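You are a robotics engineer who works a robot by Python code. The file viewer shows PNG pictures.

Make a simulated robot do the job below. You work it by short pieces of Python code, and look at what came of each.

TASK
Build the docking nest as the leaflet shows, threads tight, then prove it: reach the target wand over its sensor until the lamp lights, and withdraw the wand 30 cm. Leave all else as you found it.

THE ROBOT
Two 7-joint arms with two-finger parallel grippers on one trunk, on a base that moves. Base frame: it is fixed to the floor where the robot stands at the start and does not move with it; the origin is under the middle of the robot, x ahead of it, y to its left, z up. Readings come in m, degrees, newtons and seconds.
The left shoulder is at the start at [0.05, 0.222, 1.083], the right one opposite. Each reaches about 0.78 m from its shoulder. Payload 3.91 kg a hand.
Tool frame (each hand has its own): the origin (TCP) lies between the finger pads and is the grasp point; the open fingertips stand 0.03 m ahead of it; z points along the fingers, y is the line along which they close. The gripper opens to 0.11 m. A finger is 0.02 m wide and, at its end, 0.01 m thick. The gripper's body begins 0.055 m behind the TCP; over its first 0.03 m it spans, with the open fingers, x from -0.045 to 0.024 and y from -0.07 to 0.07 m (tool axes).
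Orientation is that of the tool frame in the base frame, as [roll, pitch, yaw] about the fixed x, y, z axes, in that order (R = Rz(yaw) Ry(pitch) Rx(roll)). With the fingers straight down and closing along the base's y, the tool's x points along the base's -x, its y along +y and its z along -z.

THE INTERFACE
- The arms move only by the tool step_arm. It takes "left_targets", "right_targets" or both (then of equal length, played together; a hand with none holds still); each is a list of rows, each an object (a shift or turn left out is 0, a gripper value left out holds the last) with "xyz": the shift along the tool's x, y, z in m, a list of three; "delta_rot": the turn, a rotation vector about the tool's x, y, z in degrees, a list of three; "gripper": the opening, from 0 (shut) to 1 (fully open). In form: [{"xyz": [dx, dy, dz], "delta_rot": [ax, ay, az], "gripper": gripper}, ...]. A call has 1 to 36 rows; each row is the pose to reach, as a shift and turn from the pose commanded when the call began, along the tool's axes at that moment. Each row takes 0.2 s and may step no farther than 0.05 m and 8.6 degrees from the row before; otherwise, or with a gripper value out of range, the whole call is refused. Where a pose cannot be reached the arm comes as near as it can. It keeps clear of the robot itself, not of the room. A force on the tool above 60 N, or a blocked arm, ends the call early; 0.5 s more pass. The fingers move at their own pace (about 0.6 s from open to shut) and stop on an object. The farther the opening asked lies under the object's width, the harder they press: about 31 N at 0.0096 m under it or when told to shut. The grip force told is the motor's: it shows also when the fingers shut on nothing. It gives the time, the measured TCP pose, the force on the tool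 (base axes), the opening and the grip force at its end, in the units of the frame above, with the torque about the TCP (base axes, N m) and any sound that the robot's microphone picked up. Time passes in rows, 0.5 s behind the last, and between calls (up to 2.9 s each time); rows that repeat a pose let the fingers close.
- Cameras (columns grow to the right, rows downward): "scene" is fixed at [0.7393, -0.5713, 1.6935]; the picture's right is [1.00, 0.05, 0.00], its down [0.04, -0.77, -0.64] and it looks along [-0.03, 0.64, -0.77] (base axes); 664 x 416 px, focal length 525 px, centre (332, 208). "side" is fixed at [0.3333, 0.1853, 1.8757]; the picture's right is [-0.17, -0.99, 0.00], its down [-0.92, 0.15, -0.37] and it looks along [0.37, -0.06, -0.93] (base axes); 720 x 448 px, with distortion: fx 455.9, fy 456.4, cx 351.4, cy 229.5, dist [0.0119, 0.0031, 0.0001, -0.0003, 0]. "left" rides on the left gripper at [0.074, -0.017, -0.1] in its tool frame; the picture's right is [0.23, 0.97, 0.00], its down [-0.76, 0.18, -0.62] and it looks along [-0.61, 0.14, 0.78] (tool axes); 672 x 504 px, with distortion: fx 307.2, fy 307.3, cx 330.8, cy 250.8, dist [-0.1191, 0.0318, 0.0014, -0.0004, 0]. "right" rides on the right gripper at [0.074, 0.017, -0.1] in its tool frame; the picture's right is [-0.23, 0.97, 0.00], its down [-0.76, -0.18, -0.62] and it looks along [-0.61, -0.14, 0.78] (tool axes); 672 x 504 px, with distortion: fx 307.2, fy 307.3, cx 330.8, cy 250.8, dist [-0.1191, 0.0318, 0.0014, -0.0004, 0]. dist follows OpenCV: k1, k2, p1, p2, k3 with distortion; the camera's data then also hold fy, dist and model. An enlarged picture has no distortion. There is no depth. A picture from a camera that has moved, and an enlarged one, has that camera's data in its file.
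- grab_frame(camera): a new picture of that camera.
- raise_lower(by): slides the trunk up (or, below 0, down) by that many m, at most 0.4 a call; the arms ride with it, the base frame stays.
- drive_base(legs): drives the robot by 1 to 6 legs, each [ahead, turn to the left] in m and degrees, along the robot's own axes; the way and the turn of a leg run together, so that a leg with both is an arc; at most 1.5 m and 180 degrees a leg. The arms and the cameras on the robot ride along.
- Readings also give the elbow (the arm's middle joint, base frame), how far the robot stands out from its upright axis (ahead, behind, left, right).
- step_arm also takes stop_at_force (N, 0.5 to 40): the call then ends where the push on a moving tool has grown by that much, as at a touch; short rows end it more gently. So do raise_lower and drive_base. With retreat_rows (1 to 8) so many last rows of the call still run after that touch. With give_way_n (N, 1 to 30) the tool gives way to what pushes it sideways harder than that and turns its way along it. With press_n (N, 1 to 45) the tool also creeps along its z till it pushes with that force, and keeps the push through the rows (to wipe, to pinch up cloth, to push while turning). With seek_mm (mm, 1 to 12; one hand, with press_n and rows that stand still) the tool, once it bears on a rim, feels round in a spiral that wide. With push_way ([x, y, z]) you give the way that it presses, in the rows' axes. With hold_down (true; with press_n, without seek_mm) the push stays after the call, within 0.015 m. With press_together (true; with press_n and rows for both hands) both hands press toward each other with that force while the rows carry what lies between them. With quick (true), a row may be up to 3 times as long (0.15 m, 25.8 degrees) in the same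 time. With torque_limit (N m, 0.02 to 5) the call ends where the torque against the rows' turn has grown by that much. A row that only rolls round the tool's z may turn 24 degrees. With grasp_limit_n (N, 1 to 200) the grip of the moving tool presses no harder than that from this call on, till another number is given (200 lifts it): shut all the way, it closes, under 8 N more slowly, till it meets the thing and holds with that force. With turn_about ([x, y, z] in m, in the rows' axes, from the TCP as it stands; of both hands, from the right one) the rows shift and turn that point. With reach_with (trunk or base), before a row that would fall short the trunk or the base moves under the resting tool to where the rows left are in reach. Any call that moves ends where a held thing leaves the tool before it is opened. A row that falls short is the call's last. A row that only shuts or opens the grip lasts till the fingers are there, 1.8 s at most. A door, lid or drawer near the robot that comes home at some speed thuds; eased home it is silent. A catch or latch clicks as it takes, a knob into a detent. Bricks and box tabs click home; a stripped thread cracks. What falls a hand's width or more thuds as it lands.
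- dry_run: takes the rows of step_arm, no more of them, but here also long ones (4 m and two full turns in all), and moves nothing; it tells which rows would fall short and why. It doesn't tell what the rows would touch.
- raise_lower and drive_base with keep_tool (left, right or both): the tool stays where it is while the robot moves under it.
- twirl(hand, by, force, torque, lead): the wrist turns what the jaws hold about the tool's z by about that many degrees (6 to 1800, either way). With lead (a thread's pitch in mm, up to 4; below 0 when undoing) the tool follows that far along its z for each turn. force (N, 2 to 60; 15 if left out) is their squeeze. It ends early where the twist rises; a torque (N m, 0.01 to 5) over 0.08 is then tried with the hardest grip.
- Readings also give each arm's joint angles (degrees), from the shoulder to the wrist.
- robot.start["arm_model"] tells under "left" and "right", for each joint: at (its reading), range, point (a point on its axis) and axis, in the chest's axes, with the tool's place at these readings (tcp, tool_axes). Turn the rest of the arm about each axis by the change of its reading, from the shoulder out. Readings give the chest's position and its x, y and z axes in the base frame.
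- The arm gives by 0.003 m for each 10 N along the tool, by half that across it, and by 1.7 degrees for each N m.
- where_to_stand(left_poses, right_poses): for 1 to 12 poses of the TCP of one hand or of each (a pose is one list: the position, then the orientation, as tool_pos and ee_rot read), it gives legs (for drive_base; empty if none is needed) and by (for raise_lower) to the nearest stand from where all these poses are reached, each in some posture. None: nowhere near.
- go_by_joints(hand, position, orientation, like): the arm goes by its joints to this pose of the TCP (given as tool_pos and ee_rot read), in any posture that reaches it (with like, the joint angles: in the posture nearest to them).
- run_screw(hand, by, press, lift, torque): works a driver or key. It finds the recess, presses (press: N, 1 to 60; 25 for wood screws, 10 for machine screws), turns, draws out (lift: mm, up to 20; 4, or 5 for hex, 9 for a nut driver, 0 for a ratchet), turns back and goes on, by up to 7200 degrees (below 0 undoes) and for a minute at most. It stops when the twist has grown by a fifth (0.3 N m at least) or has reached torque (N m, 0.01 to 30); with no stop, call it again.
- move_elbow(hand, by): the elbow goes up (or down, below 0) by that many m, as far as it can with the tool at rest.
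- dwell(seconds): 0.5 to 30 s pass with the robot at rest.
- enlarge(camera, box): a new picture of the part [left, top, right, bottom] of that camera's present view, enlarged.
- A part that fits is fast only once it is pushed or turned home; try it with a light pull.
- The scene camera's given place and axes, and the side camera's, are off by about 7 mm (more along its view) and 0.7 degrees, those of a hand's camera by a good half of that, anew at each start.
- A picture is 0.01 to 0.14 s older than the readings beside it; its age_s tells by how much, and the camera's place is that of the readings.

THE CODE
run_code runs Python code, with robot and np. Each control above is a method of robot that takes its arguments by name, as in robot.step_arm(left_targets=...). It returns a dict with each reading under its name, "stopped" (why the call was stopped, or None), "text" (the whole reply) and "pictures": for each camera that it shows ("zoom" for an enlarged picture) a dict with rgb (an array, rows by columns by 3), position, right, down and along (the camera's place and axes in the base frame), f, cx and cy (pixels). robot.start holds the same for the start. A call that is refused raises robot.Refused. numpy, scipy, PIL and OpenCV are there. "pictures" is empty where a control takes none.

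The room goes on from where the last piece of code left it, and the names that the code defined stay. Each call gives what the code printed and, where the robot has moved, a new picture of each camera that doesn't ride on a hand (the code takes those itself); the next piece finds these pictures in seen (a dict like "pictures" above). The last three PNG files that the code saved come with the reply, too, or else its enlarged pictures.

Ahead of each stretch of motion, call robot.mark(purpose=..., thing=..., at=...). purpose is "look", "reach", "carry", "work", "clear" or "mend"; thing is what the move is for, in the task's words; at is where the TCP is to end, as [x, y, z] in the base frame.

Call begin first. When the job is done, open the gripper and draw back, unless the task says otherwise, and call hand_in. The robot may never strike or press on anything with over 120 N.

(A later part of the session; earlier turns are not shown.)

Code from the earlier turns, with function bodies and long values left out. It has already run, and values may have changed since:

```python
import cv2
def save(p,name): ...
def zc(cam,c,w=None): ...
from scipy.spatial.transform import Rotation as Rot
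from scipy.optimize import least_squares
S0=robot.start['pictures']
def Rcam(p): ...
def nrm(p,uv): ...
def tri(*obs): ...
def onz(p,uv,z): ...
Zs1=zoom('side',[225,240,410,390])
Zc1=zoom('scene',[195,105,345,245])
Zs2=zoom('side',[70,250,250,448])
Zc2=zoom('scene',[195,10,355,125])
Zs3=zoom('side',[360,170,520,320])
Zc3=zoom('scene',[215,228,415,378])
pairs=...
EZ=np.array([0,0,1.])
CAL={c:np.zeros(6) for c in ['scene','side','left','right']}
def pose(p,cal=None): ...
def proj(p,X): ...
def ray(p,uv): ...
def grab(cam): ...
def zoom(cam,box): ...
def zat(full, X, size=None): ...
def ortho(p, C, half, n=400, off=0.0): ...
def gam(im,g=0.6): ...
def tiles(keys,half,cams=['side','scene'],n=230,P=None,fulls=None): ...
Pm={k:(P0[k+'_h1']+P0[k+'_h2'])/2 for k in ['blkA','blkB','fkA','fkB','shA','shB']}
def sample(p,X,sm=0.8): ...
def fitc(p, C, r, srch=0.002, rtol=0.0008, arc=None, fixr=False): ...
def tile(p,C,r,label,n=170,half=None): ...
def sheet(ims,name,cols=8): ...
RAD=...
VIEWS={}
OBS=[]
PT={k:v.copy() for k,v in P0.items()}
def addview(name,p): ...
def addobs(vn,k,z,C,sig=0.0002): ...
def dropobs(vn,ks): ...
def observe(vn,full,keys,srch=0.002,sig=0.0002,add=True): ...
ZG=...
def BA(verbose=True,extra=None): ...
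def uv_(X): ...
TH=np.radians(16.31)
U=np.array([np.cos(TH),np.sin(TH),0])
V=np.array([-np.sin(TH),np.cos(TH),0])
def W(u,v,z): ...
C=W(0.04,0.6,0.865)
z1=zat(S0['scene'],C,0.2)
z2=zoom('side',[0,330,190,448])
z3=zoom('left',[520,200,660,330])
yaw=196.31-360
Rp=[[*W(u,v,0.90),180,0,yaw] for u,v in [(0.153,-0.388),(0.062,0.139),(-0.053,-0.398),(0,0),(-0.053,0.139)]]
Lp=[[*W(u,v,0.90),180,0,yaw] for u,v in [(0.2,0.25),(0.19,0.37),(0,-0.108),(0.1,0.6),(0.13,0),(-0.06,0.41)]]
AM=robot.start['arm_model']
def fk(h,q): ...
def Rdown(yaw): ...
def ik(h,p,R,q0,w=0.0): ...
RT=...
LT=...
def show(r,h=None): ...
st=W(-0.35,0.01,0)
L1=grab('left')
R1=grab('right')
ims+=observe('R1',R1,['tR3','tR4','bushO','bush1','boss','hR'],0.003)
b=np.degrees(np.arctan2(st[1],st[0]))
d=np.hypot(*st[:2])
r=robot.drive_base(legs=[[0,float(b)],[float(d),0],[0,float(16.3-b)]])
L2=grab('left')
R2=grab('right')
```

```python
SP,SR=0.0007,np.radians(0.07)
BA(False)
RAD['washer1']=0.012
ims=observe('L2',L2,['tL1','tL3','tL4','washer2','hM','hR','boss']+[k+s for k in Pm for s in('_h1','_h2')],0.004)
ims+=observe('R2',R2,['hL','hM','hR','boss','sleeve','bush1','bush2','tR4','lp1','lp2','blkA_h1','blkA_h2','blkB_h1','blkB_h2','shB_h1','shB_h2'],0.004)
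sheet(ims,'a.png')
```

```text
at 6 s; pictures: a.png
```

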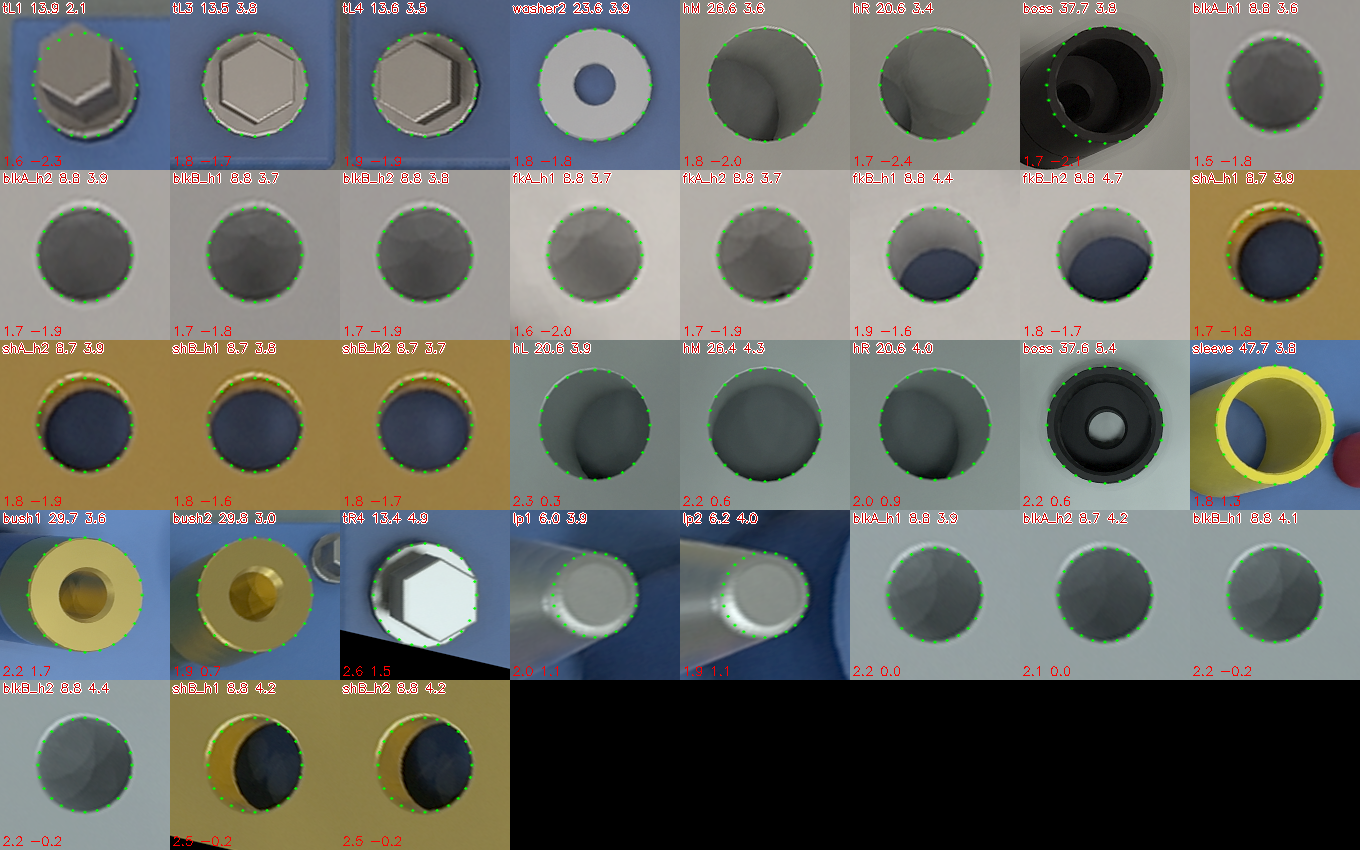

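```python
BA()
last=r
def tool(r,h):return np.array(r[h+'_tool_pos']),Rot.from_euler('xyz',r[h+'_ee_rot'],degrees=True).as_matrix()
def camtool(h):
    # nominal camera pose in the tool frame
    s=1 if h=='right' else -1
    return np.array([0.074,0.017*s,-0.1])
for h,p in [('left',L2),('right',R2)]:
    t,R=tool(r,h);print(h,R.T@(p['position']-t),(R.T@Rcam(p)).T.round(4))
ims=[]
for h,p in [('left',L2),('right',R2)]:
    t,R=tool(r,h);row=[]
    for s in(-1,1):
        X=t+R@np.array([0,s*0.058,0.022]);z=zat(p,X,0.05);im=gam(z['rgb'],0.6).copy()
        for x in(-0.01,0,0.01):
            for y in(0.055,0.065):
                for zz in (0.03,0.02):
                    uv=proj(z,t+R@np.array([x,s*y,zz]))[0];cv2.circle(im,(int(uv[0]),int(uv[1])),3,(255,0,0) if zz==0.03 else (0,255,0),-1)
        row.append(im)
    ims.append(np.hstack(row))
save(np.vstack(ims),'a.png')
```

```text
cost 38.2 n 127
scene [ -0.58  -3.53 -11.43] [-0.1   0.47 -0.5 ] sd [2.9 2.4 3.3] [0.04 0.08 0.09]
side [-0.33 -0.71 -2.52] [ 0.4  -0.12 -0.03] sd [1.8 2.2 2.5] [0.1  0.08 0.1 ]
left [ 1.93  0.34 -1.85] [-0.08 -0.28  0.34] sd [1.5 1.7 2.3] [0.1  0.09 0.09]
right [ 0.84 -0.78  6.97] [ 0.39  0.01 -0.09] sd [1.7 1.7 2.4] [0.09 0.09 0.1 ]
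side 32 rms 0.07 [('tR4', np.float64(0.16)), ('lp1', np.float64(0.15))] [0. 0. 0.] [0. 0. 0.]
scene 32 rms 0.13 [('tL4', np.float64(0.57)), ('tL3', np.float64(0.25))] [0. 0. 0.] [0. 0. 0.]
L0 9 rms 0.07 [('tR4', np.float64(0.11)), ('tL4', np.float64(0.1))] [ 0.47 -0.93  0.06] [-0.1  -0.04 -0.01]
R0 5 rms 0.04 [('tR4', np.float64(0.07)), ('tR3', np.float64(0.03))] [ 0.04 -0.12  0.26] [-0.   -0.01 -0.02]
L1 8 rms 0.1 [('tL4', np.float64(0.19)), ('tR4', np.float64(0.12))] [-0.31  0.5  -0.21] [ 0.03  0.03 -0.05]
R1 6 rms 0.06 [('tR3', np.float64(0.09)), ('tR4', np.float64(0.07))] [ 0.4   0.47 -0.77] [0.01 0.01 0.02]
L2 19 rms 0.05 [('shB_h1', np.float64(0.1)), ('tL1', np.float64(0.09))] [-0.35  0.48  0.19] [0.06 0.02 0.02]
R2 16 rms 0.05 [('tR4', np.float64(0.12)), ('lp2', np.float64(0.09))] [-0.25 -0.4   0.33] [-0.02  0.03  0.  ]
sd hM [2.1  1.75 2.59] [0.6189 0.2464 0.8631]
left [ 0.07311031 -0.01687283 -0.0997    ] [[ 2.284e-01  9.736e-01  9.000e-04]
 [-7.616e-01  1.792e-01 -6.226e-01]
 [-6.063e-01  1.415e-01  7.825e-01]]
right [ 0.07396668  0.01880011 -0.09867105] [[-2.288e-01  9.735e-01 -2.000e-04]
 [-7.600e-01 -1.788e-01 -6.249e-01]
 [-6.083e-01 -1.428e-01  7.807e-01]]
at 6 s; pictures: a.png
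```

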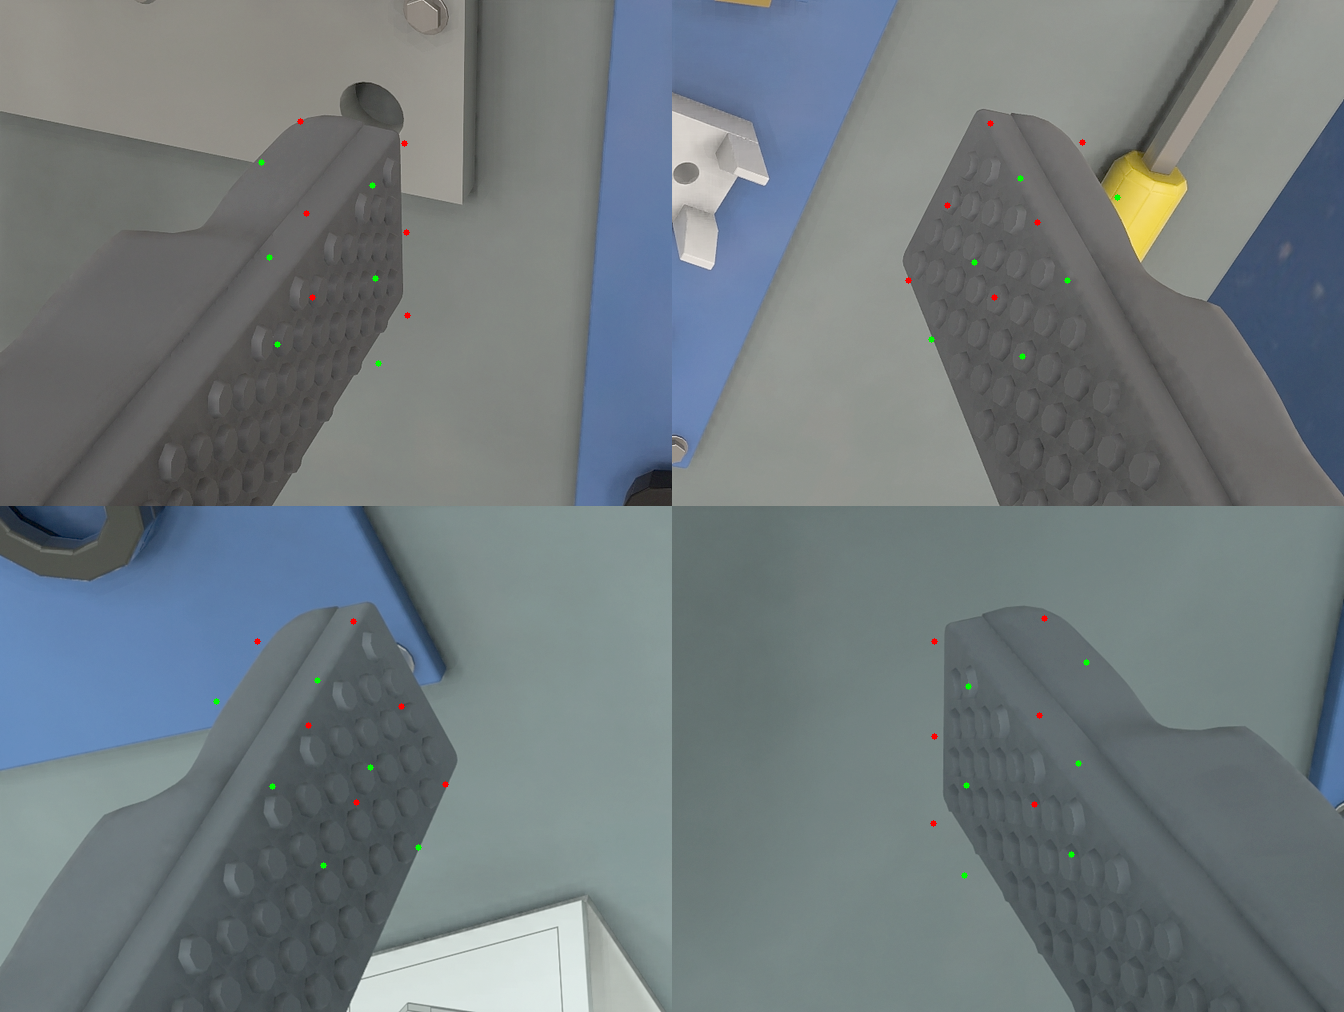

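```python
def nomcam(h):
    s=1 if h=='right' else -1
    az=np.radians(13.2)*s;el=np.radians(38.57)
    along=np.array([-np.sin(el)*np.cos(az),-np.sin(el)*np.sin(az),np.cos(el)])
    right=np.array([-np.sin(az),np.cos(az),0]);down=np.cross(along,right)
    return np.array([0.074,0.0173*s,-0.1]),np.array([right,down,along]).T
print(nomcam('left')[1].T.round(4))
FING=[]
picks={'left':[[(401,132),(403,297)],[(306,110),(231,262)]],'right':[[(372,97),(457,254)],[(273,121),(272,294)]]}
for h,p in [('left',L2),('right',R2)]:
    t,R=tool(r,h)
    for i,s in enumerate((-1,1)):
        z=zat(p,t+R@np.array([0,s*0.058,0.022]),0.05)
        for j,sx in enumerate((1,-1)):FING.append((h,sx,s,nrm(z,picks[h][i][j])[0]))
def fingres(cal,fw=0.0095):
    out=[]
    for h,sx,s,n in FING:
        o,R=nomcam(h);c=cal[h];o=o+R@c[:3];R=R@Rot.from_rotvec(c[3:]).as_matrix()
        Y=(np.array([sx*fw,s*0.0555,0.0298])-o)@R;out+=list((Y[:2]/Y[2]-n)*Y[2])
    return np.array(out)
print((fingres(CAL)*1000).round(2).reshape(-1,2))
import inspect
ZG=ZG
def BA(verbose=True,only=None):
    cams=list(CAL);hv=[v for v in VIEWS if VIEWS[v]['cam'] in('left','right') and any(o[0]==v for o in OBS)]
    pts=sorted({o[1] for o in OBS})
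    x0=np.concatenate([CAL[c] for c in cams]+[VIEWS[v]['fix'] for v in hv]+[PT[k] for k in pts])
    Pinit=np.array([PT[k] for k in pts]);ip={k:i for i,k in enumerate(pts)}
    byv={}
    for i,o in enumerate(OBS):byv.setdefault(o[0],[]).append(i)
    pre={}
    for v,ii in byv.items():
        R=Rcam(VIEWS[v]);u,s,vt=np.linalg.svd(R)
        pre[v]=(u@vt,np.array([ip[OBS[i][1]] for i in ii]),np.array([OBS[i][2] for i in ii]),np.array([OBS[i][3] for i in ii]))
    def f(x,det=False):
        cal={c:x[6*i:6*i+6] for i,c in enumerate(cams)};n=6*len(cams)
        Rc={c:cv2.Rodrigues(cal[c][3:])[0] for c in cams}
        fx={v:x[n+6*i:n+6*i+6] for i,v in enumerate(hv)};n+=6*len(hv)
        P=x[n:].reshape(-1,3);res=[];D={}
        for v,(R0_,idx,nn,sg) in pre.items():
            cn=VIEWS[v]['cam'];c=cal[cn];o=VIEWS[v]['position']+R0_@c[:3];R=R0_@Rc[cn]
            if v in fx:o=o+fx[v][:3];R=cv2.Rodrigues(fx[v][3:])[0]@R
            Y=(P[idx]-o)@R;e=(Y[:,:2]/Y[:,2:]-nn)*Y[:,2:]
            D[v]=e;e=e/sg[:,None];res.append((np.sign(e)*np.sqrt(2*4*(np.sqrt(1+e*e/4)-1))).ravel())
        if det:return D
        for c in cams:
            k=1 if c in('scene','side') else 0.55
            res.append(cal[c]/(k*np.array([.005,.005,.010,.008,.008,.008])))
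        for v in hv:res.append(fx[v]/np.array([SP]*3+[SR]*3))
        res.append(((P-Pinit)/0.05).ravel())
        for g in ZG:
            zz=np.array([P[ip[k],2] for k in g if k in ip])
            if len(zz)>1:res.append((zz-zz.mean())/0.00015)
        res.append(fingres(cal)/0.0004)
        return np.concatenate(res)
    x=x0.copy()
    for it in range(3):
        r0=f(x);J=np.array([(f(x+1e-6*np.eye(1,len(x),i)[0])-r0)/1e-6 for i in range(len(x))]).T
        H=J.T@J;dx=-np.linalg.solve(H,J.T@r0);x=x+dx
        if np.abs(dx).max()<3e-5:break
    for i,c in enumerate(cams):CAL[c]=x[6*i:6*i+6].copy()
    n=6*len(cams)
    for i,v in enumerate(hv):VIEWS[v]['fix']=x[n+6*i:n+6*i+6].copy()
    n+=6*len(hv)
    for i,k in enumerate(pts):PT[k]=x[n+3*i:n+3*i+3].copy()
    sd=np.sqrt(np.diag(np.linalg.inv(H)));D=f(x,True)
    if verbose:
        print('cost',round((f(x)**2).sum(),1),'n',len(OBS))
        for i,c in enumerate(cams):print(c,(CAL[c][:3]*1000).round(2),np.degrees(CAL[c][3:]).round(2),'sd',(sd[6*i:6*i+3]*1000).round(1),np.degrees(sd[6*i+3:6*i+6]).round(2))
        for v in list(D)[-verbose if verbose>1 else 0:]:
            e=np.linalg.norm(D[v],axis=1)*1000;w=[(OBS[byv[v][i]][1],float(round(e[i],2))) for i in np.argsort(-e)[:2]]
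            print(v,len(e),'rms',np.sqrt((e**2).mean()).round(2),w,(VIEWS[v]['fix'][:3]*1000).round(2),np.degrees(VIEWS[v]['fix'][3:]).round(2))
        k='hM';print('sd hM',(sd[n+3*ip[k]:n+3*ip[k]+3]*1000).round(2),PT[k].round(4))
BA();print((fingres(CAL)*1000).round(2).reshape(-1,2).tolist())
d=PT['hL']-PT['hR'];print(np.linalg.norm(d),np.degrees(np.arctan2(-d[0],d[1])))
r=robot.grab_frame(camera='right');print(r['pictures']['right']['position'],R2['position'],list(r))
```

```text
[[ 0.2284  0.9736  0.    ]
 [-0.7612  0.1785 -0.6235]
 [-0.607   0.1424  0.7818]]
[[ 0.2   2.23]
 [ 0.31  2.15]
 [ 1.33  2.44]
 [ 1.15  2.24]
 [-0.21  1.65]
 [-0.12  1.59]
 [ 0.7   1.33]
 [ 0.63  1.39]]
cost 40.1 n 127
scene [  0.44  -4.66 -14.03] [-0.09  0.48 -0.49] sd [1.5 1.1 1.8] [0.04 0.07 0.07]
side [-0.84 -2.32 -5.26] [ 0.41 -0.13 -0.01] sd [1.2 1.6 1.2] [0.09 0.07 0.07]
left [ 2.67  2.84 -3.07] [-0.05 -0.28  0.35] sd [0.3 0.3 0.5] [0.09 0.07 0.07]
right [1.1  0.89 5.86] [ 0.39  0.01 -0.08] sd [0.3 0.3 0.4] [0.09 0.07 0.07]
side 32 rms 0.07 [('tR4', 0.17), ('lp1', 0.15)] [0. 0. 0.] [0. 0. 0.]
scene 32 rms 0.13 [('tL4', 0.6), ('tL3', 0.24)] [0. 0. 0.] [0. 0. 0.]
L0 9 rms 0.08 [('tL4', 0.13), ('tL3', 0.12)] [ 0.24 -1.07 -0.06] [-0.1  -0.02 -0.01]
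R0 5 rms 0.04 [('tR4', 0.08), ('tR3', 0.04)] [-0.   -0.05  0.27] [ 0.   -0.01 -0.02]
L1 8 rms 0.1 [('tL4', 0.19), ('tR4', 0.12)] [-0.5   0.37 -0.24] [ 0.02  0.04 -0.05]
R1 6 rms 0.06 [('tR3', 0.09), ('tR4', 0.08)] [ 0.34  0.53 -0.67] [0.02 0.01 0.02]
L2 19 rms 0.05 [('shB_h1', 0.11), ('tL1', 0.09)] [-0.18  0.34  0.05] [0.07 0.01 0.02]
R2 16 rms 0.06 [('tR4', 0.14), ('bush1', 0.08)] [ 0.05 -0.16  0.5 ] [-0.02  0.02 -0.  ]
sd hM [0.72 0.47 0.89] [0.62   0.2471 0.8646]
[[-0.07, 0.18], [0.03, -0.03], [0.15, 0.19], [0.03, -0.13], [-0.03, 0.13], [0.0, -0.06], [-0.0, -0.03], [-0.07, -0.11]]
0.27993870809409077 16.156803151156883
[0.5354 0.2132 1.2296] [0.5354 0.2132 1.2296] ['stopped', 'text', 'taken', 'pictures']
at 6 s; pictures: 305_zoom.png, 306_zoom.png, 307_zoom.png
```

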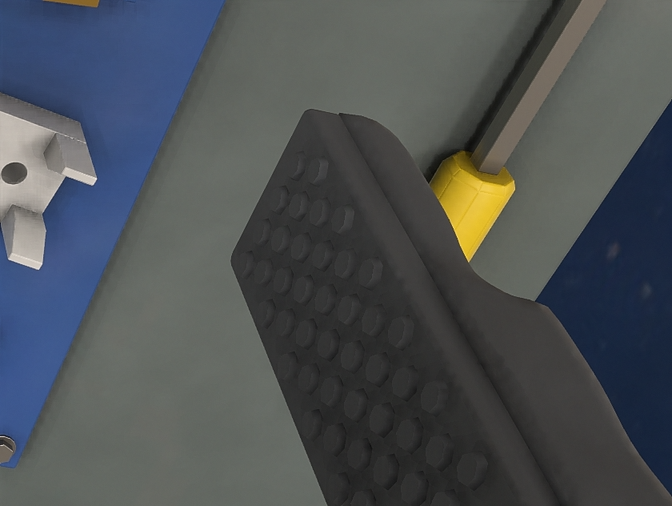

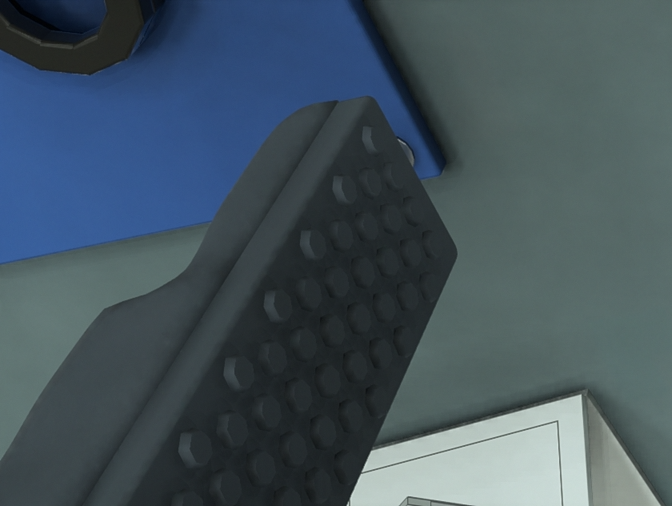

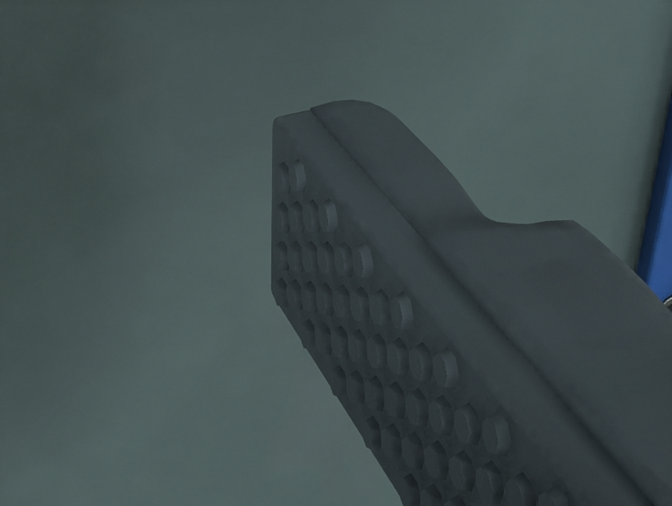

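```python
TH=np.radians(16.16)
U=np.array([np.cos(TH),np.sin(TH),0]);V=np.array([-np.sin(TH),np.cos(TH),0])
def retri():
    for k,(a,ua,b,ub) in pairs.items():
        if not any(o[1]==k for o in OBS):PT[k]=tri((a,ua),(b,ub))[0]
retri()
for k in PT:print(k,uv_(PT[k]).round(1).tolist(),end='; ')
for n,p in [('L2',L2),('R2',R2)]:p['fix']=VIEWS[n]['fix']
def vortho(p,C,z0,z1,half,res=0.0002,grid=True):
    o,_=pose(p);d=np.array(C)-o;d[2]=0;d/=np.linalg.norm(d);s_=np.array([d[1],-d[0],0])
    zs=np.arange(z1,z0,-res);ss=np.arange(-half,half,res)
    X=np.array([C[0],C[1],0])+zs[:,None,None]*EZ+ss[None,:,None]*s_
    uv=proj(p,X.reshape(-1,3)).reshape(len(zs),len(ss),2).astype(np.float32)
    im=gam(cv2.remap(p['rgb'],uv[...,0],uv[...,1],cv2.INTER_CUBIC),0.6).copy()
    if grid:
        for zz in np.arange(np.ceil(z0*200)/200,z1,0.005):
            y=int(round((z1-zz)/res));big=round(zz*1000)%10==0
            cv2.line(im,(0,y),(14 if big else 7,y),(255,255,0),1);cv2.line(im,(len(ss)-1,y),(len(ss)-(14 if big else 7),y),(255,255,0),1)
            if big:cv2.putText(im,'%d'%round(zz*1000),(15,y+4),cv2.FONT_HERSHEY_SIMPLEX,0.35,(255,255,255),1)
    return im
def zfix(full,X,size=None):
    z=zat(full,X,size)
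    if 'fix' in full:z['fix']=full['fix']
    return z
rows=[]
for full in [R2,S0['scene']]:
    rows.append(np.hstack([vortho(zfix(full,[*PT[k][:2],0.885],0.09),PT[k],0.84,0.93,0.032) for k in ['sleeve','sensor','ringnut','lp1']]))
save(np.vstack(rows),'a.png')
rows=[]
for full in [R2,S0['scene']]:
    rows.append(np.hstack([vortho(zfix(full,[*PT[k][:2],0.87],0.06),PT[k],0.84,0.90,0.024,0.00015) for k in ['bush1','bush2','cap1','bushO']]))
save(np.vstack(rows),'b.png')
```

```text
pl_FL [-79.3, 169.6, 864.8]; pl_BL [89.7, 169.1, 864.5]; pl_BR [89.8, -170.3, 864.4]; pl_FR [-79.7, -169.9, 865.0]; hL [63.0, 139.9, 864.6]; hM [64.9, -0.0, 864.6]; hR [62.9, -140.0, 864.6]; studL [5.0, 107.9, 945.8]; pinL [5.6, 72.1, 924.8]; pinR [5.3, -72.0, 924.1]; studR [5.1, -108.0, 945.8]; pegL [-53.2, 139.8, 876.8]; pegR [-53.0, -140.1, 876.1]; boss [0.0, 0.0, 894.3]; tL1 [243.9, 468.9, 857.8]; tL2 [243.8, 225.9, 857.8]; tL3 [-94.1, 226.0, 857.8]; tR1 [173.8, -225.9, 857.8]; tR2 [173.7, -438.9, 857.8]; tR3 [-94.0, -438.9, 857.8]; tR4 [-94.0, -226.0, 857.8]; sensor [20.3, -400.0, 910.4]; sleeve [87.9, -361.1, 880.3]; ringnut [100.7, -282.8, 871.0]; bushO [-55.4, -400.1, 882.3]; bush1 [-55.0, -325.0, 882.2]; bush2 [152.3, -391.4, 880.0]; lp1 [15.0, -260.1, 923.3]; lp2 [15.0, -325.0, 923.4]; cap1 [-26.2, -275.1, 876.9]; cap2 [79.9, -419.9, 877.2]; knob1 [203.0, 253.7, 879.3]; knob2 [-37.0, 417.3, 878.1]; washer2 [-45.4, 363.0, 859.1]; blkA_h1 [191.9, 337.3, 901.6]; blkA_h2 [189.6, 301.4, 901.6]; blkB_h1 [129.7, 316.6, 901.6]; blkB_h2 [99.4, 297.2, 901.6]; fkA_h1 [109.5, 428.7, 870.8]; fkA_h2 [103.7, 393.2, 870.8]; fkB_h1 [-25.8, 308.4, 870.8]; fkB_h2 [-61.8, 308.7, 870.8]; shA_h1 [27.1, 416.8, 868.8]; shA_h2 [30.1, 380.9, 868.8]; shB_h1 [28.5, 299.7, 868.7]; shB_h2 [30.0, 263.8, 868.7]; tL4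 [-94.0, 468.9, 857.8]; washer1 [194.5, 381.9, 868.0];
at 6 s; pictures: a.png, b.png
```

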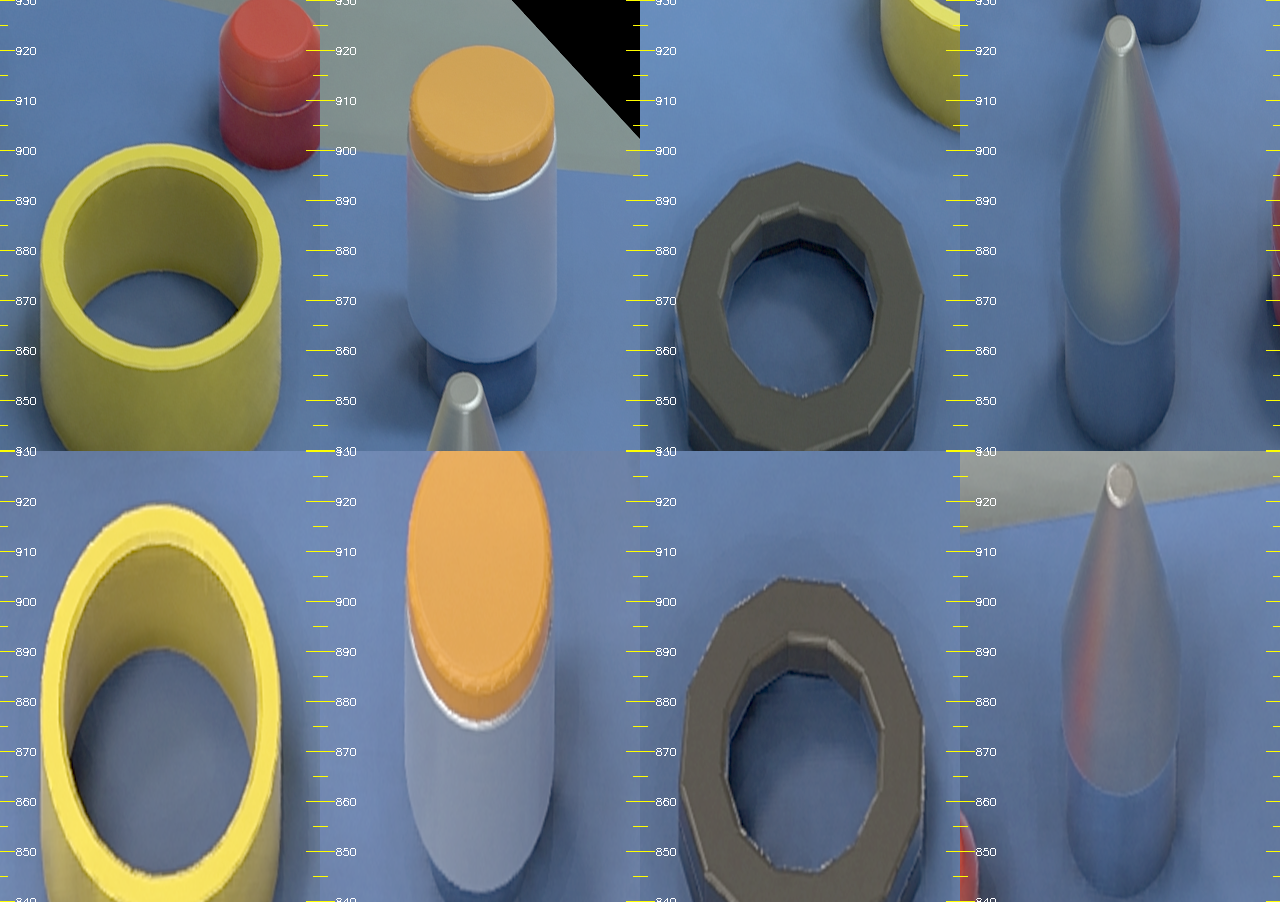

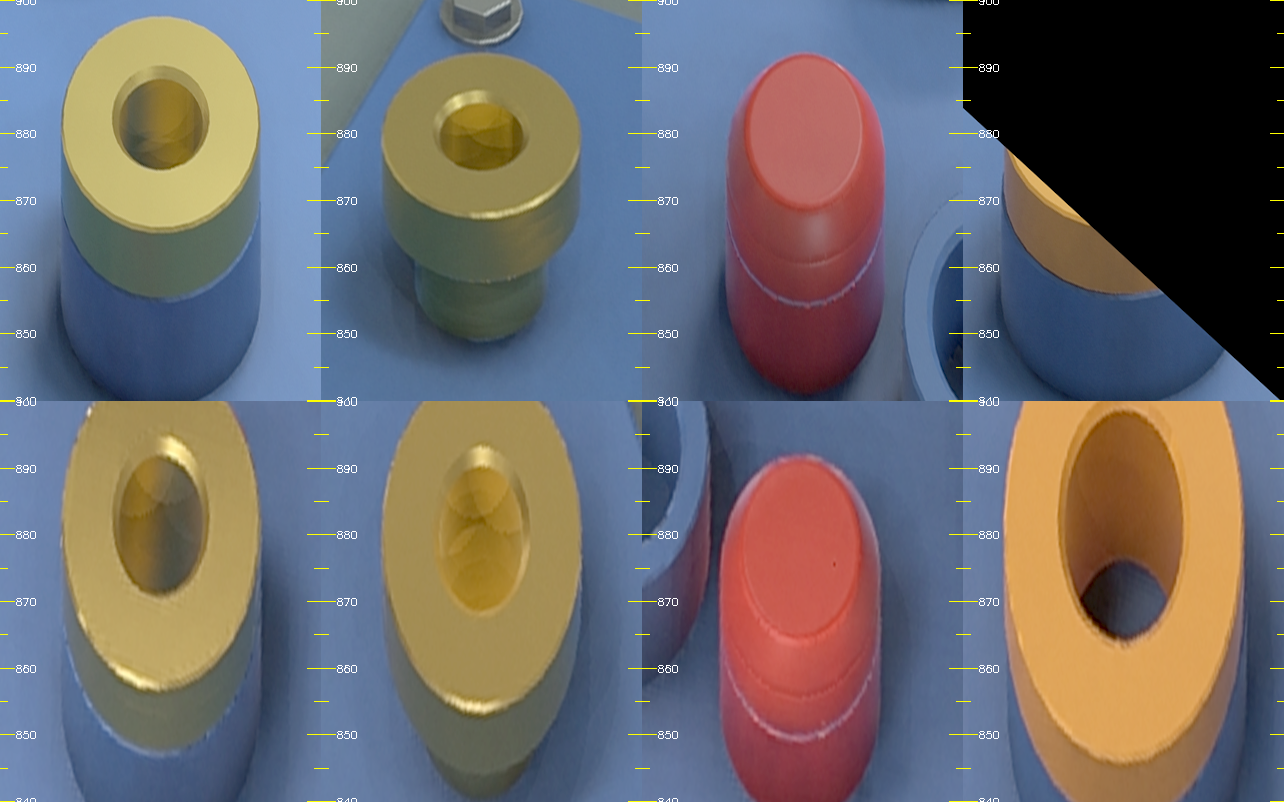

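```python
ZP=0.8646;ZT=0.8566
PT['cap1'][2]=PT['cap2'][2]=0.8805
HEAD=np.degrees(TH)
def Ryaw(dy):return Rdown(180+HEAD+dy)
def toolfromcam(p):
    h=p['cam'];o,R=pose(p);oc,Rc=nomcam(h);c=CAL[h]
    oc=oc+Rc@c[:3];Rc=Rc@Rot.from_rotvec(c[3:]).as_matrix()
    Rt=R@Rc.T;return o-Rt@oc,Rt
CMD={}
for h,p in [('left',L2),('right',R2)]:
    t,R=toolfromcam(p);print(h,t.round(4),Rot.from_matrix(R).as_euler('xyz',degrees=True).round(2),last[h+'_tool_pos'])
    CMD[h]=[t,Rdown(180+16.29),1.0]
def dyof(R):
    return (np.degrees(np.arctan2(R[1,0],R[0,0]))-180-HEAD+180)%360-180
def rowsfor(h,poses):
    p0,R0,_=CMD[h];rows=[]
    for p,R,g in poses:
        row={'xyz':(R0.T@(p-p0)).tolist(),'delta_rot':np.degrees(Rot.from_matrix(R0.T@R).as_rotvec()).tolist()}
        if g is not None:row['gripper']=float(np.clip(g,0,1))
        rows.append(row)
    return rows
def path(h,pts,R1=None,gap=None,vmax=0.04,wmax=7.5,rad=0.04,rwin=(0,1),gwin=(0,0.8),nmin=2,spin=None):
    # smooth path through corner points with rounded corners and eased ends
    p0,R0,g0=CMD[h];P=[p0]+[np.array(q,float) for q in pts];dense=[P[0]]
    for i in range(1,len(P)-1):
        a,b,c=P[i-1],P[i],P[i+1];la=np.linalg.norm(b-a);lc=np.linalg.norm(c-b)
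        if la<1e-6 or lc<1e-6:continue
        ra=min(rad,la*(0.5 if i>1 else 0.7));rc=min(rad,lc*(0.5 if i<len(P)-2 else 0.7))
        s=b+(a-b)/la*ra;e=b+(c-b)/lc*rc
        for t in np.linspace(0,1,12):dense.append((1-t)**2*s+2*t*(1-t)*b+t*t*e)
    dense.append(P[-1]);dense=np.array(dense)
    L=np.r_[0,np.cumsum(np.linalg.norm(np.diff(dense,axis=0),axis=1)+1e-12)]
    rv=np.zeros(3) if R1 is None else Rot.from_matrix(R0.T@R1).as_rotvec()
    for n in range(nmin,200):
        t=np.arange(n+1)/n;a=min(0.5,2.5/n)
        s=np.where(t<a,t*t/(2*a),np.where(t>1-a,1-a-(1-t)**2/(2*a),t-a/2))/(1-a)
        Q=np.array([np.interp(s*L[-1],L,dense[:,k]) for k in range(3)]).T
        f=np.clip((s-rwin[0])/(rwin[1]-rwin[0]),0,1)
        if np.linalg.norm(np.diff(Q,axis=0),axis=1).max()<=vmax and np.degrees(np.linalg.norm(rv))*np.diff(f).max()<=wmax:break
    out=[]
    for i in range(1,n+1):
        g=None
        if gap is not None and s[i]>=gwin[0]:
            k=np.clip((s[i]-gwin[0])/(gwin[1]-gwin[0]),0,1);g=gap/0.11 if gwin[0]>0 or abs(gap/0.11-g0)<0.3 else g0+(gap/0.11-g0)*min(1,np.ceil(k*3)/3)
        out.append((Q[i],R0@Rot.from_rotvec(rv*f[i]).as_matrix(),g))
    return out
LOG=[]
def run(h,poses,quiet=False,**kw):
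    global last
    rows=rowsfor(h,poses);r=robot.step_arm(**{h+'_targets':rows},**kw);last=r;LOG.append(r)
    gs=[g for _,_,g in poses if g is not None]
    CMD[h]=[poses[-1][0].copy(),poses[-1][1].copy(),gs[-1] if gs else CMD[h][2]]
    t,R=tool(r,h)
    if not quiet:
        d=t-CMD[h][0]
        print('t%.1f'%r['clock'],h,'at',uv_(t).round(1),'dy %.1f'%dyof(R),'err',np.round([d@U*1000,d@V*1000,d[2]*1000],1),np.degrees(Rot.from_matrix(R@CMD[h][1].T).as_rotvec()).round(1),
          'F',r[h+'_force'],'M',r[h+'_moment'],'gap',r[h+'_finger_gap'],r[h+'_gripper_force'],'q',np.round(r[h+'_joint angles']).astype(int),'chest',r['chest position'][2])
        std=('clock','left_','right_','trunk travel','robot x','stands out','chest ')
        ex=[l for l in r['text'].split('\n') if not l.startswith(std)]
        if ex or r['stopped']:print('  >>',r['stopped'],'|',' | '.join(ex))
    return r
def dry(h,poses):
    print(len(poses),robot.dry_run(**{h+'_targets':rowsfor(h,poses)})['text'])
def at(k,z):return np.array([PT[k][0],PT[k][1],z])
ps=path('right',[at('sleeve',1.02),at('sleeve',0.945)],Ryaw(-90),gap=0.064,rad=0.08,rwin=(0,0.85))
dry('right',ps)
```

```text
left [0.4039 0.4967 1.2071] [ 1.8000e+02 -4.0000e-02 -1.6378e+02] [0.4034, 0.4957, 1.2074]
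right [0.6113 0.2173 1.1301] [-1.7998e+02 -2.0000e-02 -1.6363e+02] [0.6115, 0.216, 1.1308]
17 every row is in reach
at 6 s; pictures: scene, side
```

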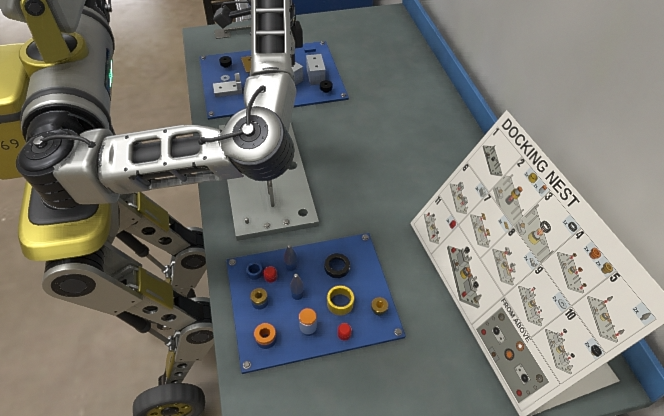

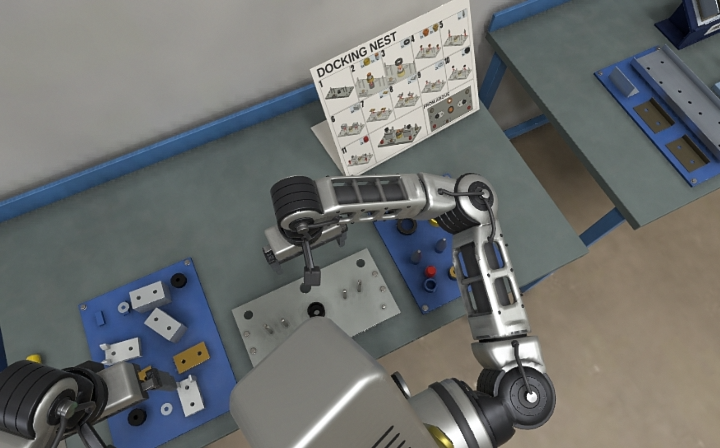

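```python
robot.mark(purpose='reach',thing='yellow sleeve',at=at('sleeve',0.896).tolist())
r=run('right',ps)
R3=grab('right');save(R3,'b.png')
ims=observe('R3',R3,['sleeve','lp1','lp2','bush1','tR1','tR4','hR','hM','hL','boss'],0.003)
sheet(ims,'a.png')
```

```text
t9.8 right at [  88.2 -363.1  944.9] dy -90.0 err [ 0.3 -2.1 -0.1] [ 0.1 -0.3  0. ] F [-0.3, 0.3, -0.5] M [0.03, 0.0, -0.03] gap 0.064 0.0 q [  96   68 -100   97  -88   85  -61] chest 1.1497
  >> None | right joints allow a turn about the tool's z of: [230.0, -110.0]
out lp1
out tR1
out tR4
out hR
out hM
out hL
out boss
at 10 s; pictures: scene, side, b.png, a.png
```

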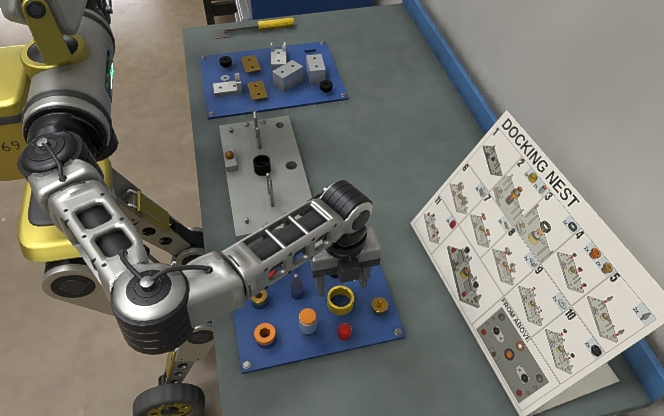

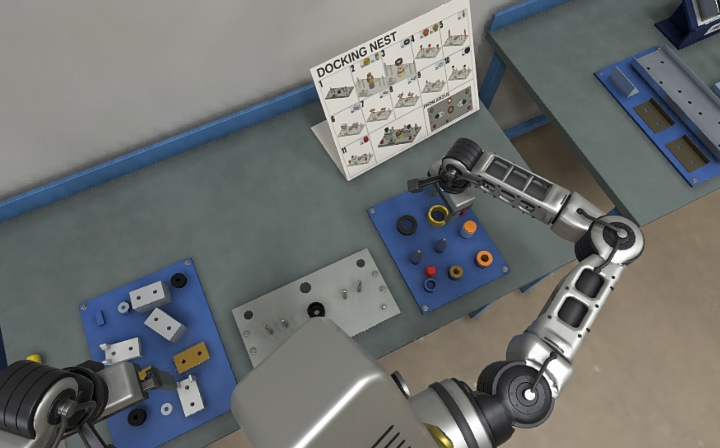

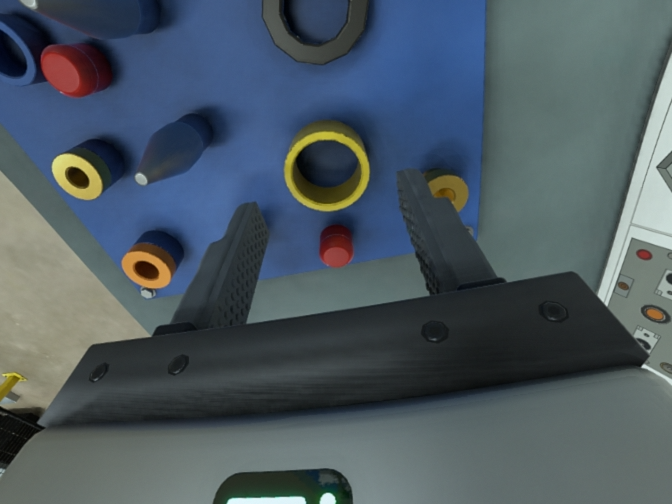

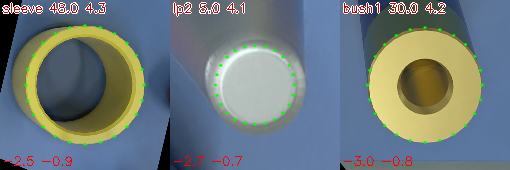

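```python
RAD['cap1']=RAD['cap2']=0.0085
ims=observe('R3',R3,['bushO','cap1','cap2'],0.004)
ims+=observe('side',S0['side'],['cap2'],0.003)+observe('scene',S0['scene'],['cap2','cap1'],0.003)
sheet(ims,'a.png')
BA();print((fingres(CAL)*1000).round(2).reshape(-1,2).tolist())
R3['fix']=VIEWS['R3']['fix'];t,R=toolfromcam(R3);print(uv_(t),Rot.from_matrix(R@Ryaw(-90).T).as_rotvec()*57.3,uv_(PT['sleeve']),uv_(CMD['right'][0]))
```

```text
cost 120.6 n 136
scene [ -1.45  -5.13 -13.  ] [-0.09  0.53 -0.43] sd [1.2 1.  1.3] [0.04 0.06 0.06]
side [-0.3  -2.71 -4.32] [ 0.36 -0.13  0.06] sd [1.2 1.5 0.9] [0.09 0.07 0.06]
left [ 2.72  2.84 -3.18] [-0.06 -0.32  0.41] sd [0.3 0.3 0.5] [0.09 0.07 0.06]
right [1.09 0.71 5.52] [0.34 0.01 0.01] sd [0.3 0.3 0.4] [0.08 0.07 0.06]
side 33 rms 0.17 [('cap2', 0.82), ('tR4', 0.19)] [0. 0. 0.] [0. 0. 0.]
scene 34 rms 0.33 [('cap1', 1.74), ('tL4', 0.56)] [0. 0. 0.] [0. 0. 0.]
L0 9 rms 0.09 [('tL4', 0.14), ('tL3', 0.12)] [ 0.3  -1.12  0.03] [-0.1  -0.03 -0.02]
R0 5 rms 0.07 [('tR4', 0.14), ('tR3', 0.06)] [-0.32  0.02  0.27] [ 0.  0. -0.]
L1 8 rms 0.09 [('tL4', 0.19), ('tR4', 0.1)] [-0.44  0.31 -0.24] [ 0.02  0.04 -0.06]
R1 6 rms 0.07 [('tR4', 0.12), ('tR3', 0.09)] [ 0.02  0.57 -0.74] [0.01 0.04 0.04]
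L2 19 rms 0.06 [('tL1', 0.15), ('shB_h1', 0.11)] [-0.07 -0.01  0.17] [0.05 0.01 0.01]
R2 16 rms 0.08 [('tR4', 0.18), ('sleeve', 0.14)] [-0.21 -0.51  0.62] [-0.06  0.05 -0.  ]
R3 6 rms 0.46 [('cap1', 0.76), ('cap2', 0.64)] [ 0.72  0.73 -0.27] [-0.03 -0.08 -0.04]
sd hM [0.52 0.4  0.69] [0.6193 0.2467 0.8656]
[[-0.02, 0.25], [0.11, 0.02], [0.15, 0.11], [0.05, -0.21], [0.07, 0.33], [0.11, 0.09], [-0.18, 0.05], [-0.23, -0.08]]
[  88.00880538 -361.50417124  945.00600695] [ 0.02679369 -0.23700506 -0.10372347] [  87.23325402 -360.5145326   881.19000043] [  88.50902186 -360.91886093  945.        ]
at 10 s; pictures: a.png
```

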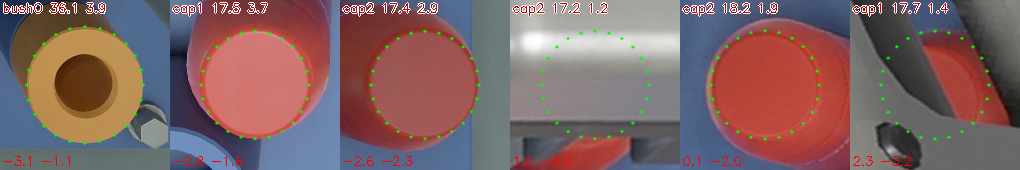

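```python
for v in['side','scene','R3']:dropobs(v,['cap1','cap2'])
BA(3);retri();print((fingres(CAL)*1000).round(2).reshape(-1,2).tolist())
R3['fix']=VIEWS['R3']['fix'];t,R=toolfromcam(R3);print(uv_(t),Rot.from_matrix(R@Ryaw(-90).T).as_rotvec()*57.3,uv_(PT['sleeve']),uv_(CMD['right'][0]))
d=PT['hL']-PT['hR'];print(np.linalg.norm(d),np.degrees(np.arctan2(-d[0],d[1])),PT['hL'])
NV=[10]
def locate(h,keys,srch=0.003,name='a.png',add=True,rad=None):
    # picture of the hand camera; its pose is refined on mapped circles
    p=grab(h);NV[0]+=1;vn='%s%d'%(h[0].upper(),NV[0])
    ims=observe(vn,p,keys,srch)
    ob=[o for o in OBS if o[0]==vn]
    def f(x):
        p['fix']=x;o,R=pose(p);res=[]
        for _,k,n,sg in ob:
            Y=(PT[k]-o)@R;res+=list((Y[:2]/Y[2]-n)*Y[2]/sg)
        return np.r_[res,x/np.array([SP]*3+[SR]*3)]
    s=least_squares(f,np.zeros(6),x_scale=0.001,loss='soft_l1',f_scale=2.);p['fix']=s.x;VIEWS[vn]['fix']=s.x.copy()
    e=f(s.x)[:-6].reshape(-1,2)
    t,R=toolfromcam(p);p['tool']=(t,R);p['vn']=vn;p['ims']=ims
    d=t-CMD[h][0]
    print(vn,'res',{o[1]:round(float(np.linalg.norm(x)*o[3]*1000),2) for o,x in zip(ob,e)},'fix',(s.x[:3]*1000).round(1),np.degrees(s.x[3:]).round(2))
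    print('  tool',uv_(t).round(1),'dy %.2f'%dyof(R),'vs cmd',np.round([d@U*1000,d@V*1000,d[2]*1000],1),np.degrees(Rot.from_matrix(R@CMD[h][1].T).as_rotvec()).round(2))
    if not add:dropobs(vn,keys)
    if ims and name:sheet(ims,name)
    return p
```

```text
cost 45.2 n 131
scene [ -1.38  -4.8  -13.12] [-0.09  0.53 -0.42] sd [1.2 1.  1.3] [0.04 0.06 0.06]
side [-0.97 -2.13 -4.65] [ 0.39 -0.09  0.06] sd [1.2 1.5 0.9] [0.09 0.07 0.06]
left [ 2.78  2.87 -3.13] [-0.04 -0.34  0.41] sd [0.3 0.3 0.5] [0.09 0.07 0.06]
right [1.21 0.93 5.55] [ 0.42 -0.03 -0.03] sd [0.3 0.3 0.4] [0.08 0.07 0.06]
L2 19 rms 0.05 [('shB_h1', 0.11), ('tL1', 0.08)] [-0.06  0.02  0.  ] [0.06 0.01 0.01]
R2 16 rms 0.06 [('tR4', 0.11), ('lp2', 0.1)] [-0.19 -0.52  0.47] [-0.03  0.02 -0.02]
R3 4 rms 0.04 [('sleeve', 0.06), ('bush1', 0.04)] [ 0.66  0.67 -0.28] [ 0.02 -0.02  0.  ]
sd hM [0.52 0.4  0.69] [0.6193 0.2466 0.8653]
[[-0.05, 0.25], [0.08, 0.03], [0.15, 0.12], [0.06, -0.2], [0.08, 0.27], [0.12, 0.06], [-0.17, 0.04], [-0.21, -0.07]]
[  87.96317253 -361.38267764  944.91973762] [ 0.08495598 -0.18189546 -0.06381172] [  87.18192429 -360.65317495  880.96995948] [  88.55050889 -360.86361329  945.        ]
0.27954654352832015 16.070681829679618 [0.57870397 0.38032561 0.86531028]
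at 10 s; pictures: none, as the robot has not moved
```

```python
TH=np.radians(16.08);HEAD=np.degrees(TH)
U=np.array([np.cos(TH),np.sin(TH),0]);V=np.array([-np.sin(TH),np.cos(TH),0])
ZP=PT['hM'][2];ZT=ZP-0.008
R3['tool']=toolfromcam(R3)
def corr(p,target):
    # commanded position that brings the true TCP to target
    return np.array(target)+CMD[p['cam']][0]-p['tool'][0]
def hold(h,ps,g,n=1):
    p,R,_=ps[-1] if ps else CMD[h]
    return ps+[(p.copy(),R.copy(),g)]*n
ps=path('right',[corr(R3,at('sleeve',0.8975))],vmax=0.02)
ps=hold('right',ps,0.0)
r=run('right',ps)
def held(p,r_,zt,srch=0.003,xy=(0,0),rtol=0.0006):
    # circle of radius r_ at tool depth zt: its centre in the tool frame
    t,R=toolfromcam(p);C=t+R@np.array([xy[0],xy[1],zt])
    z=zfix(p,C,2*(r_+srch)*1.2);C2,r2,s=fitc(z,C,r_,srch,rtol)
    o=R.T@(C2-t);print('  held',(o*1000).round(2),'dia %.2f score %.1f'%(r2*2000,s))
    return o,tile(z,C2,r2,'%.1f'%(r2*2000),n=300)
p=locate('right',['bush1','bushO','lp2'],name=None)
o,im=held(p,0.024,p['tool'][0][2]-PT['sleeve'][2]);save(im,'a.png');save(p,'b.png')
```

```text
t11.8 right at [  89.2 -361.5  897.5] dy -89.9 err [ 0.9 -1.5 -0.1] [ 0.1 -0.3  0. ] F [0.2, 0.0, -0.1] M [-0.02, -0.01, 0.01] gap 0.0465 30.9 q [  90   67 -102   96  -91   78  -61] chest 1.1497
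  >> None | right joints allow a turn about the tool's z of: [230.0, -110.0]
R11 res {'bush1': 0.02, 'bushO': 0.1, 'lp2': 0.18} fix [-0.4  1.6 -0.1] [-0.    0.   -0.01]
  tool [  87.4 -360.5  897.6] dy -89.95 vs cmd [-0.8 -0.5  0. ] [ 0.05 -0.13 -0.03]
  held [ 0.08  0.15 16.66] dia 47.55 score 3.7
at 12 s; pictures: scene, side, a.png, b.png
```

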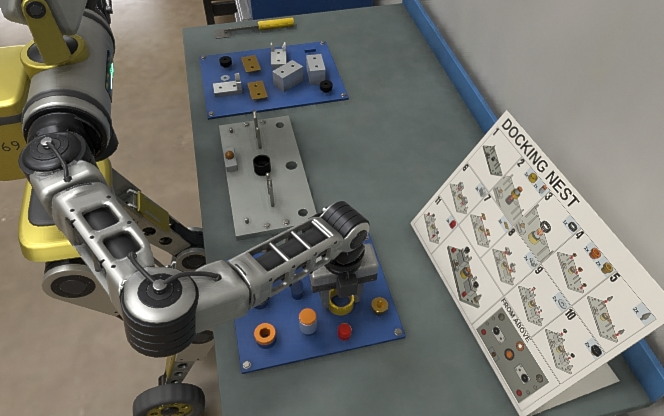

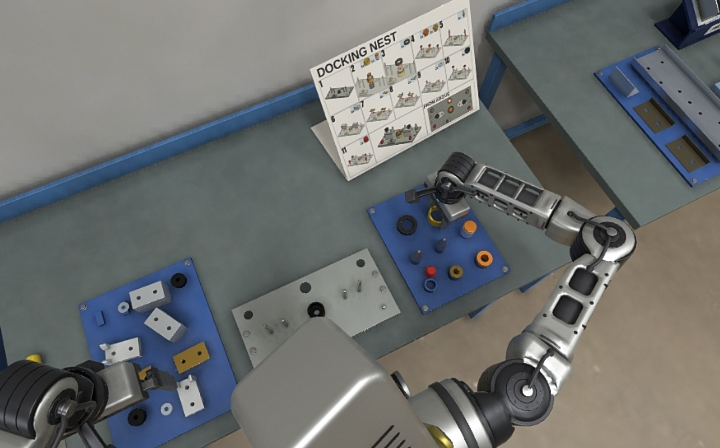

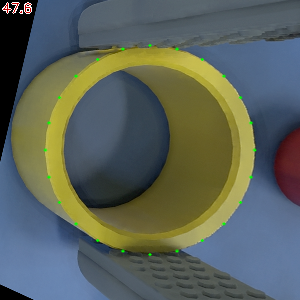

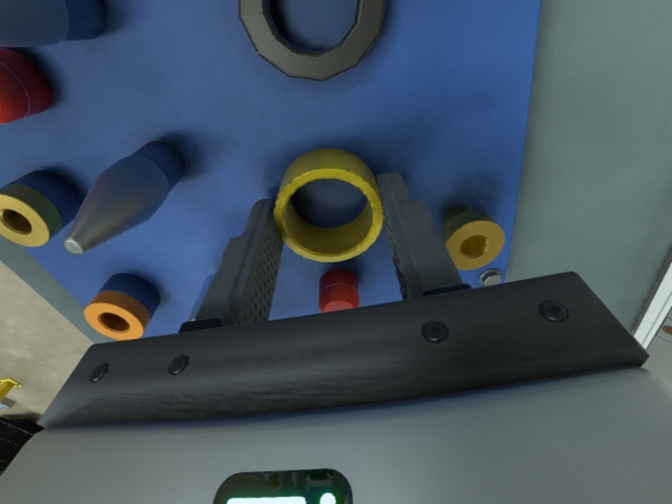

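```python
robot.mark(purpose='carry',thing='yellow sleeve onto the boss',at=at('boss',ZP+0.0403).tolist())
c=CMD['right'][0]
ps=path('right',[[c[0],c[1],1.015],at('boss',1.015),at('boss',0.965)],rad=0.05)
r=run('right',ps)
p=grab('right');save(p,'b.png')
for k in ['boss','hM','hR','hL','studL','studR','pinL','pinR','pegR','pegL']:print(k,proj(p,PT[k]).round())
```

```text
t15.5 right at [ 1.000e-01 -1.900e+00  9.643e+02] dy -89.9 err [ 0.1 -1.9 -0.7] [-0.1  0.2  0. ] F [0.3, -0.5, -0.3] M [0.03, 0.01, 0.0] gap 0.0465 30.7 q [ 97  18 -97 110 -85  84   1] chest 1.1509
  >> None | right joints allow a turn about the tool's z of: [170.0, -170.0]
boss [[329. 168.]]
hM [[429. 129.]]
hR [[433. 285.]]
hL [[ 410. -258.]]
studL [[ 247. -149.]]
studR [[374. 353.]]
pinL [[298.  21.]]
pinR [[363. 291.]]
pegR [[308. 314.]]
pegL [[ 121. -136.]]
at 15 s; pictures: scene, side, b.png
```

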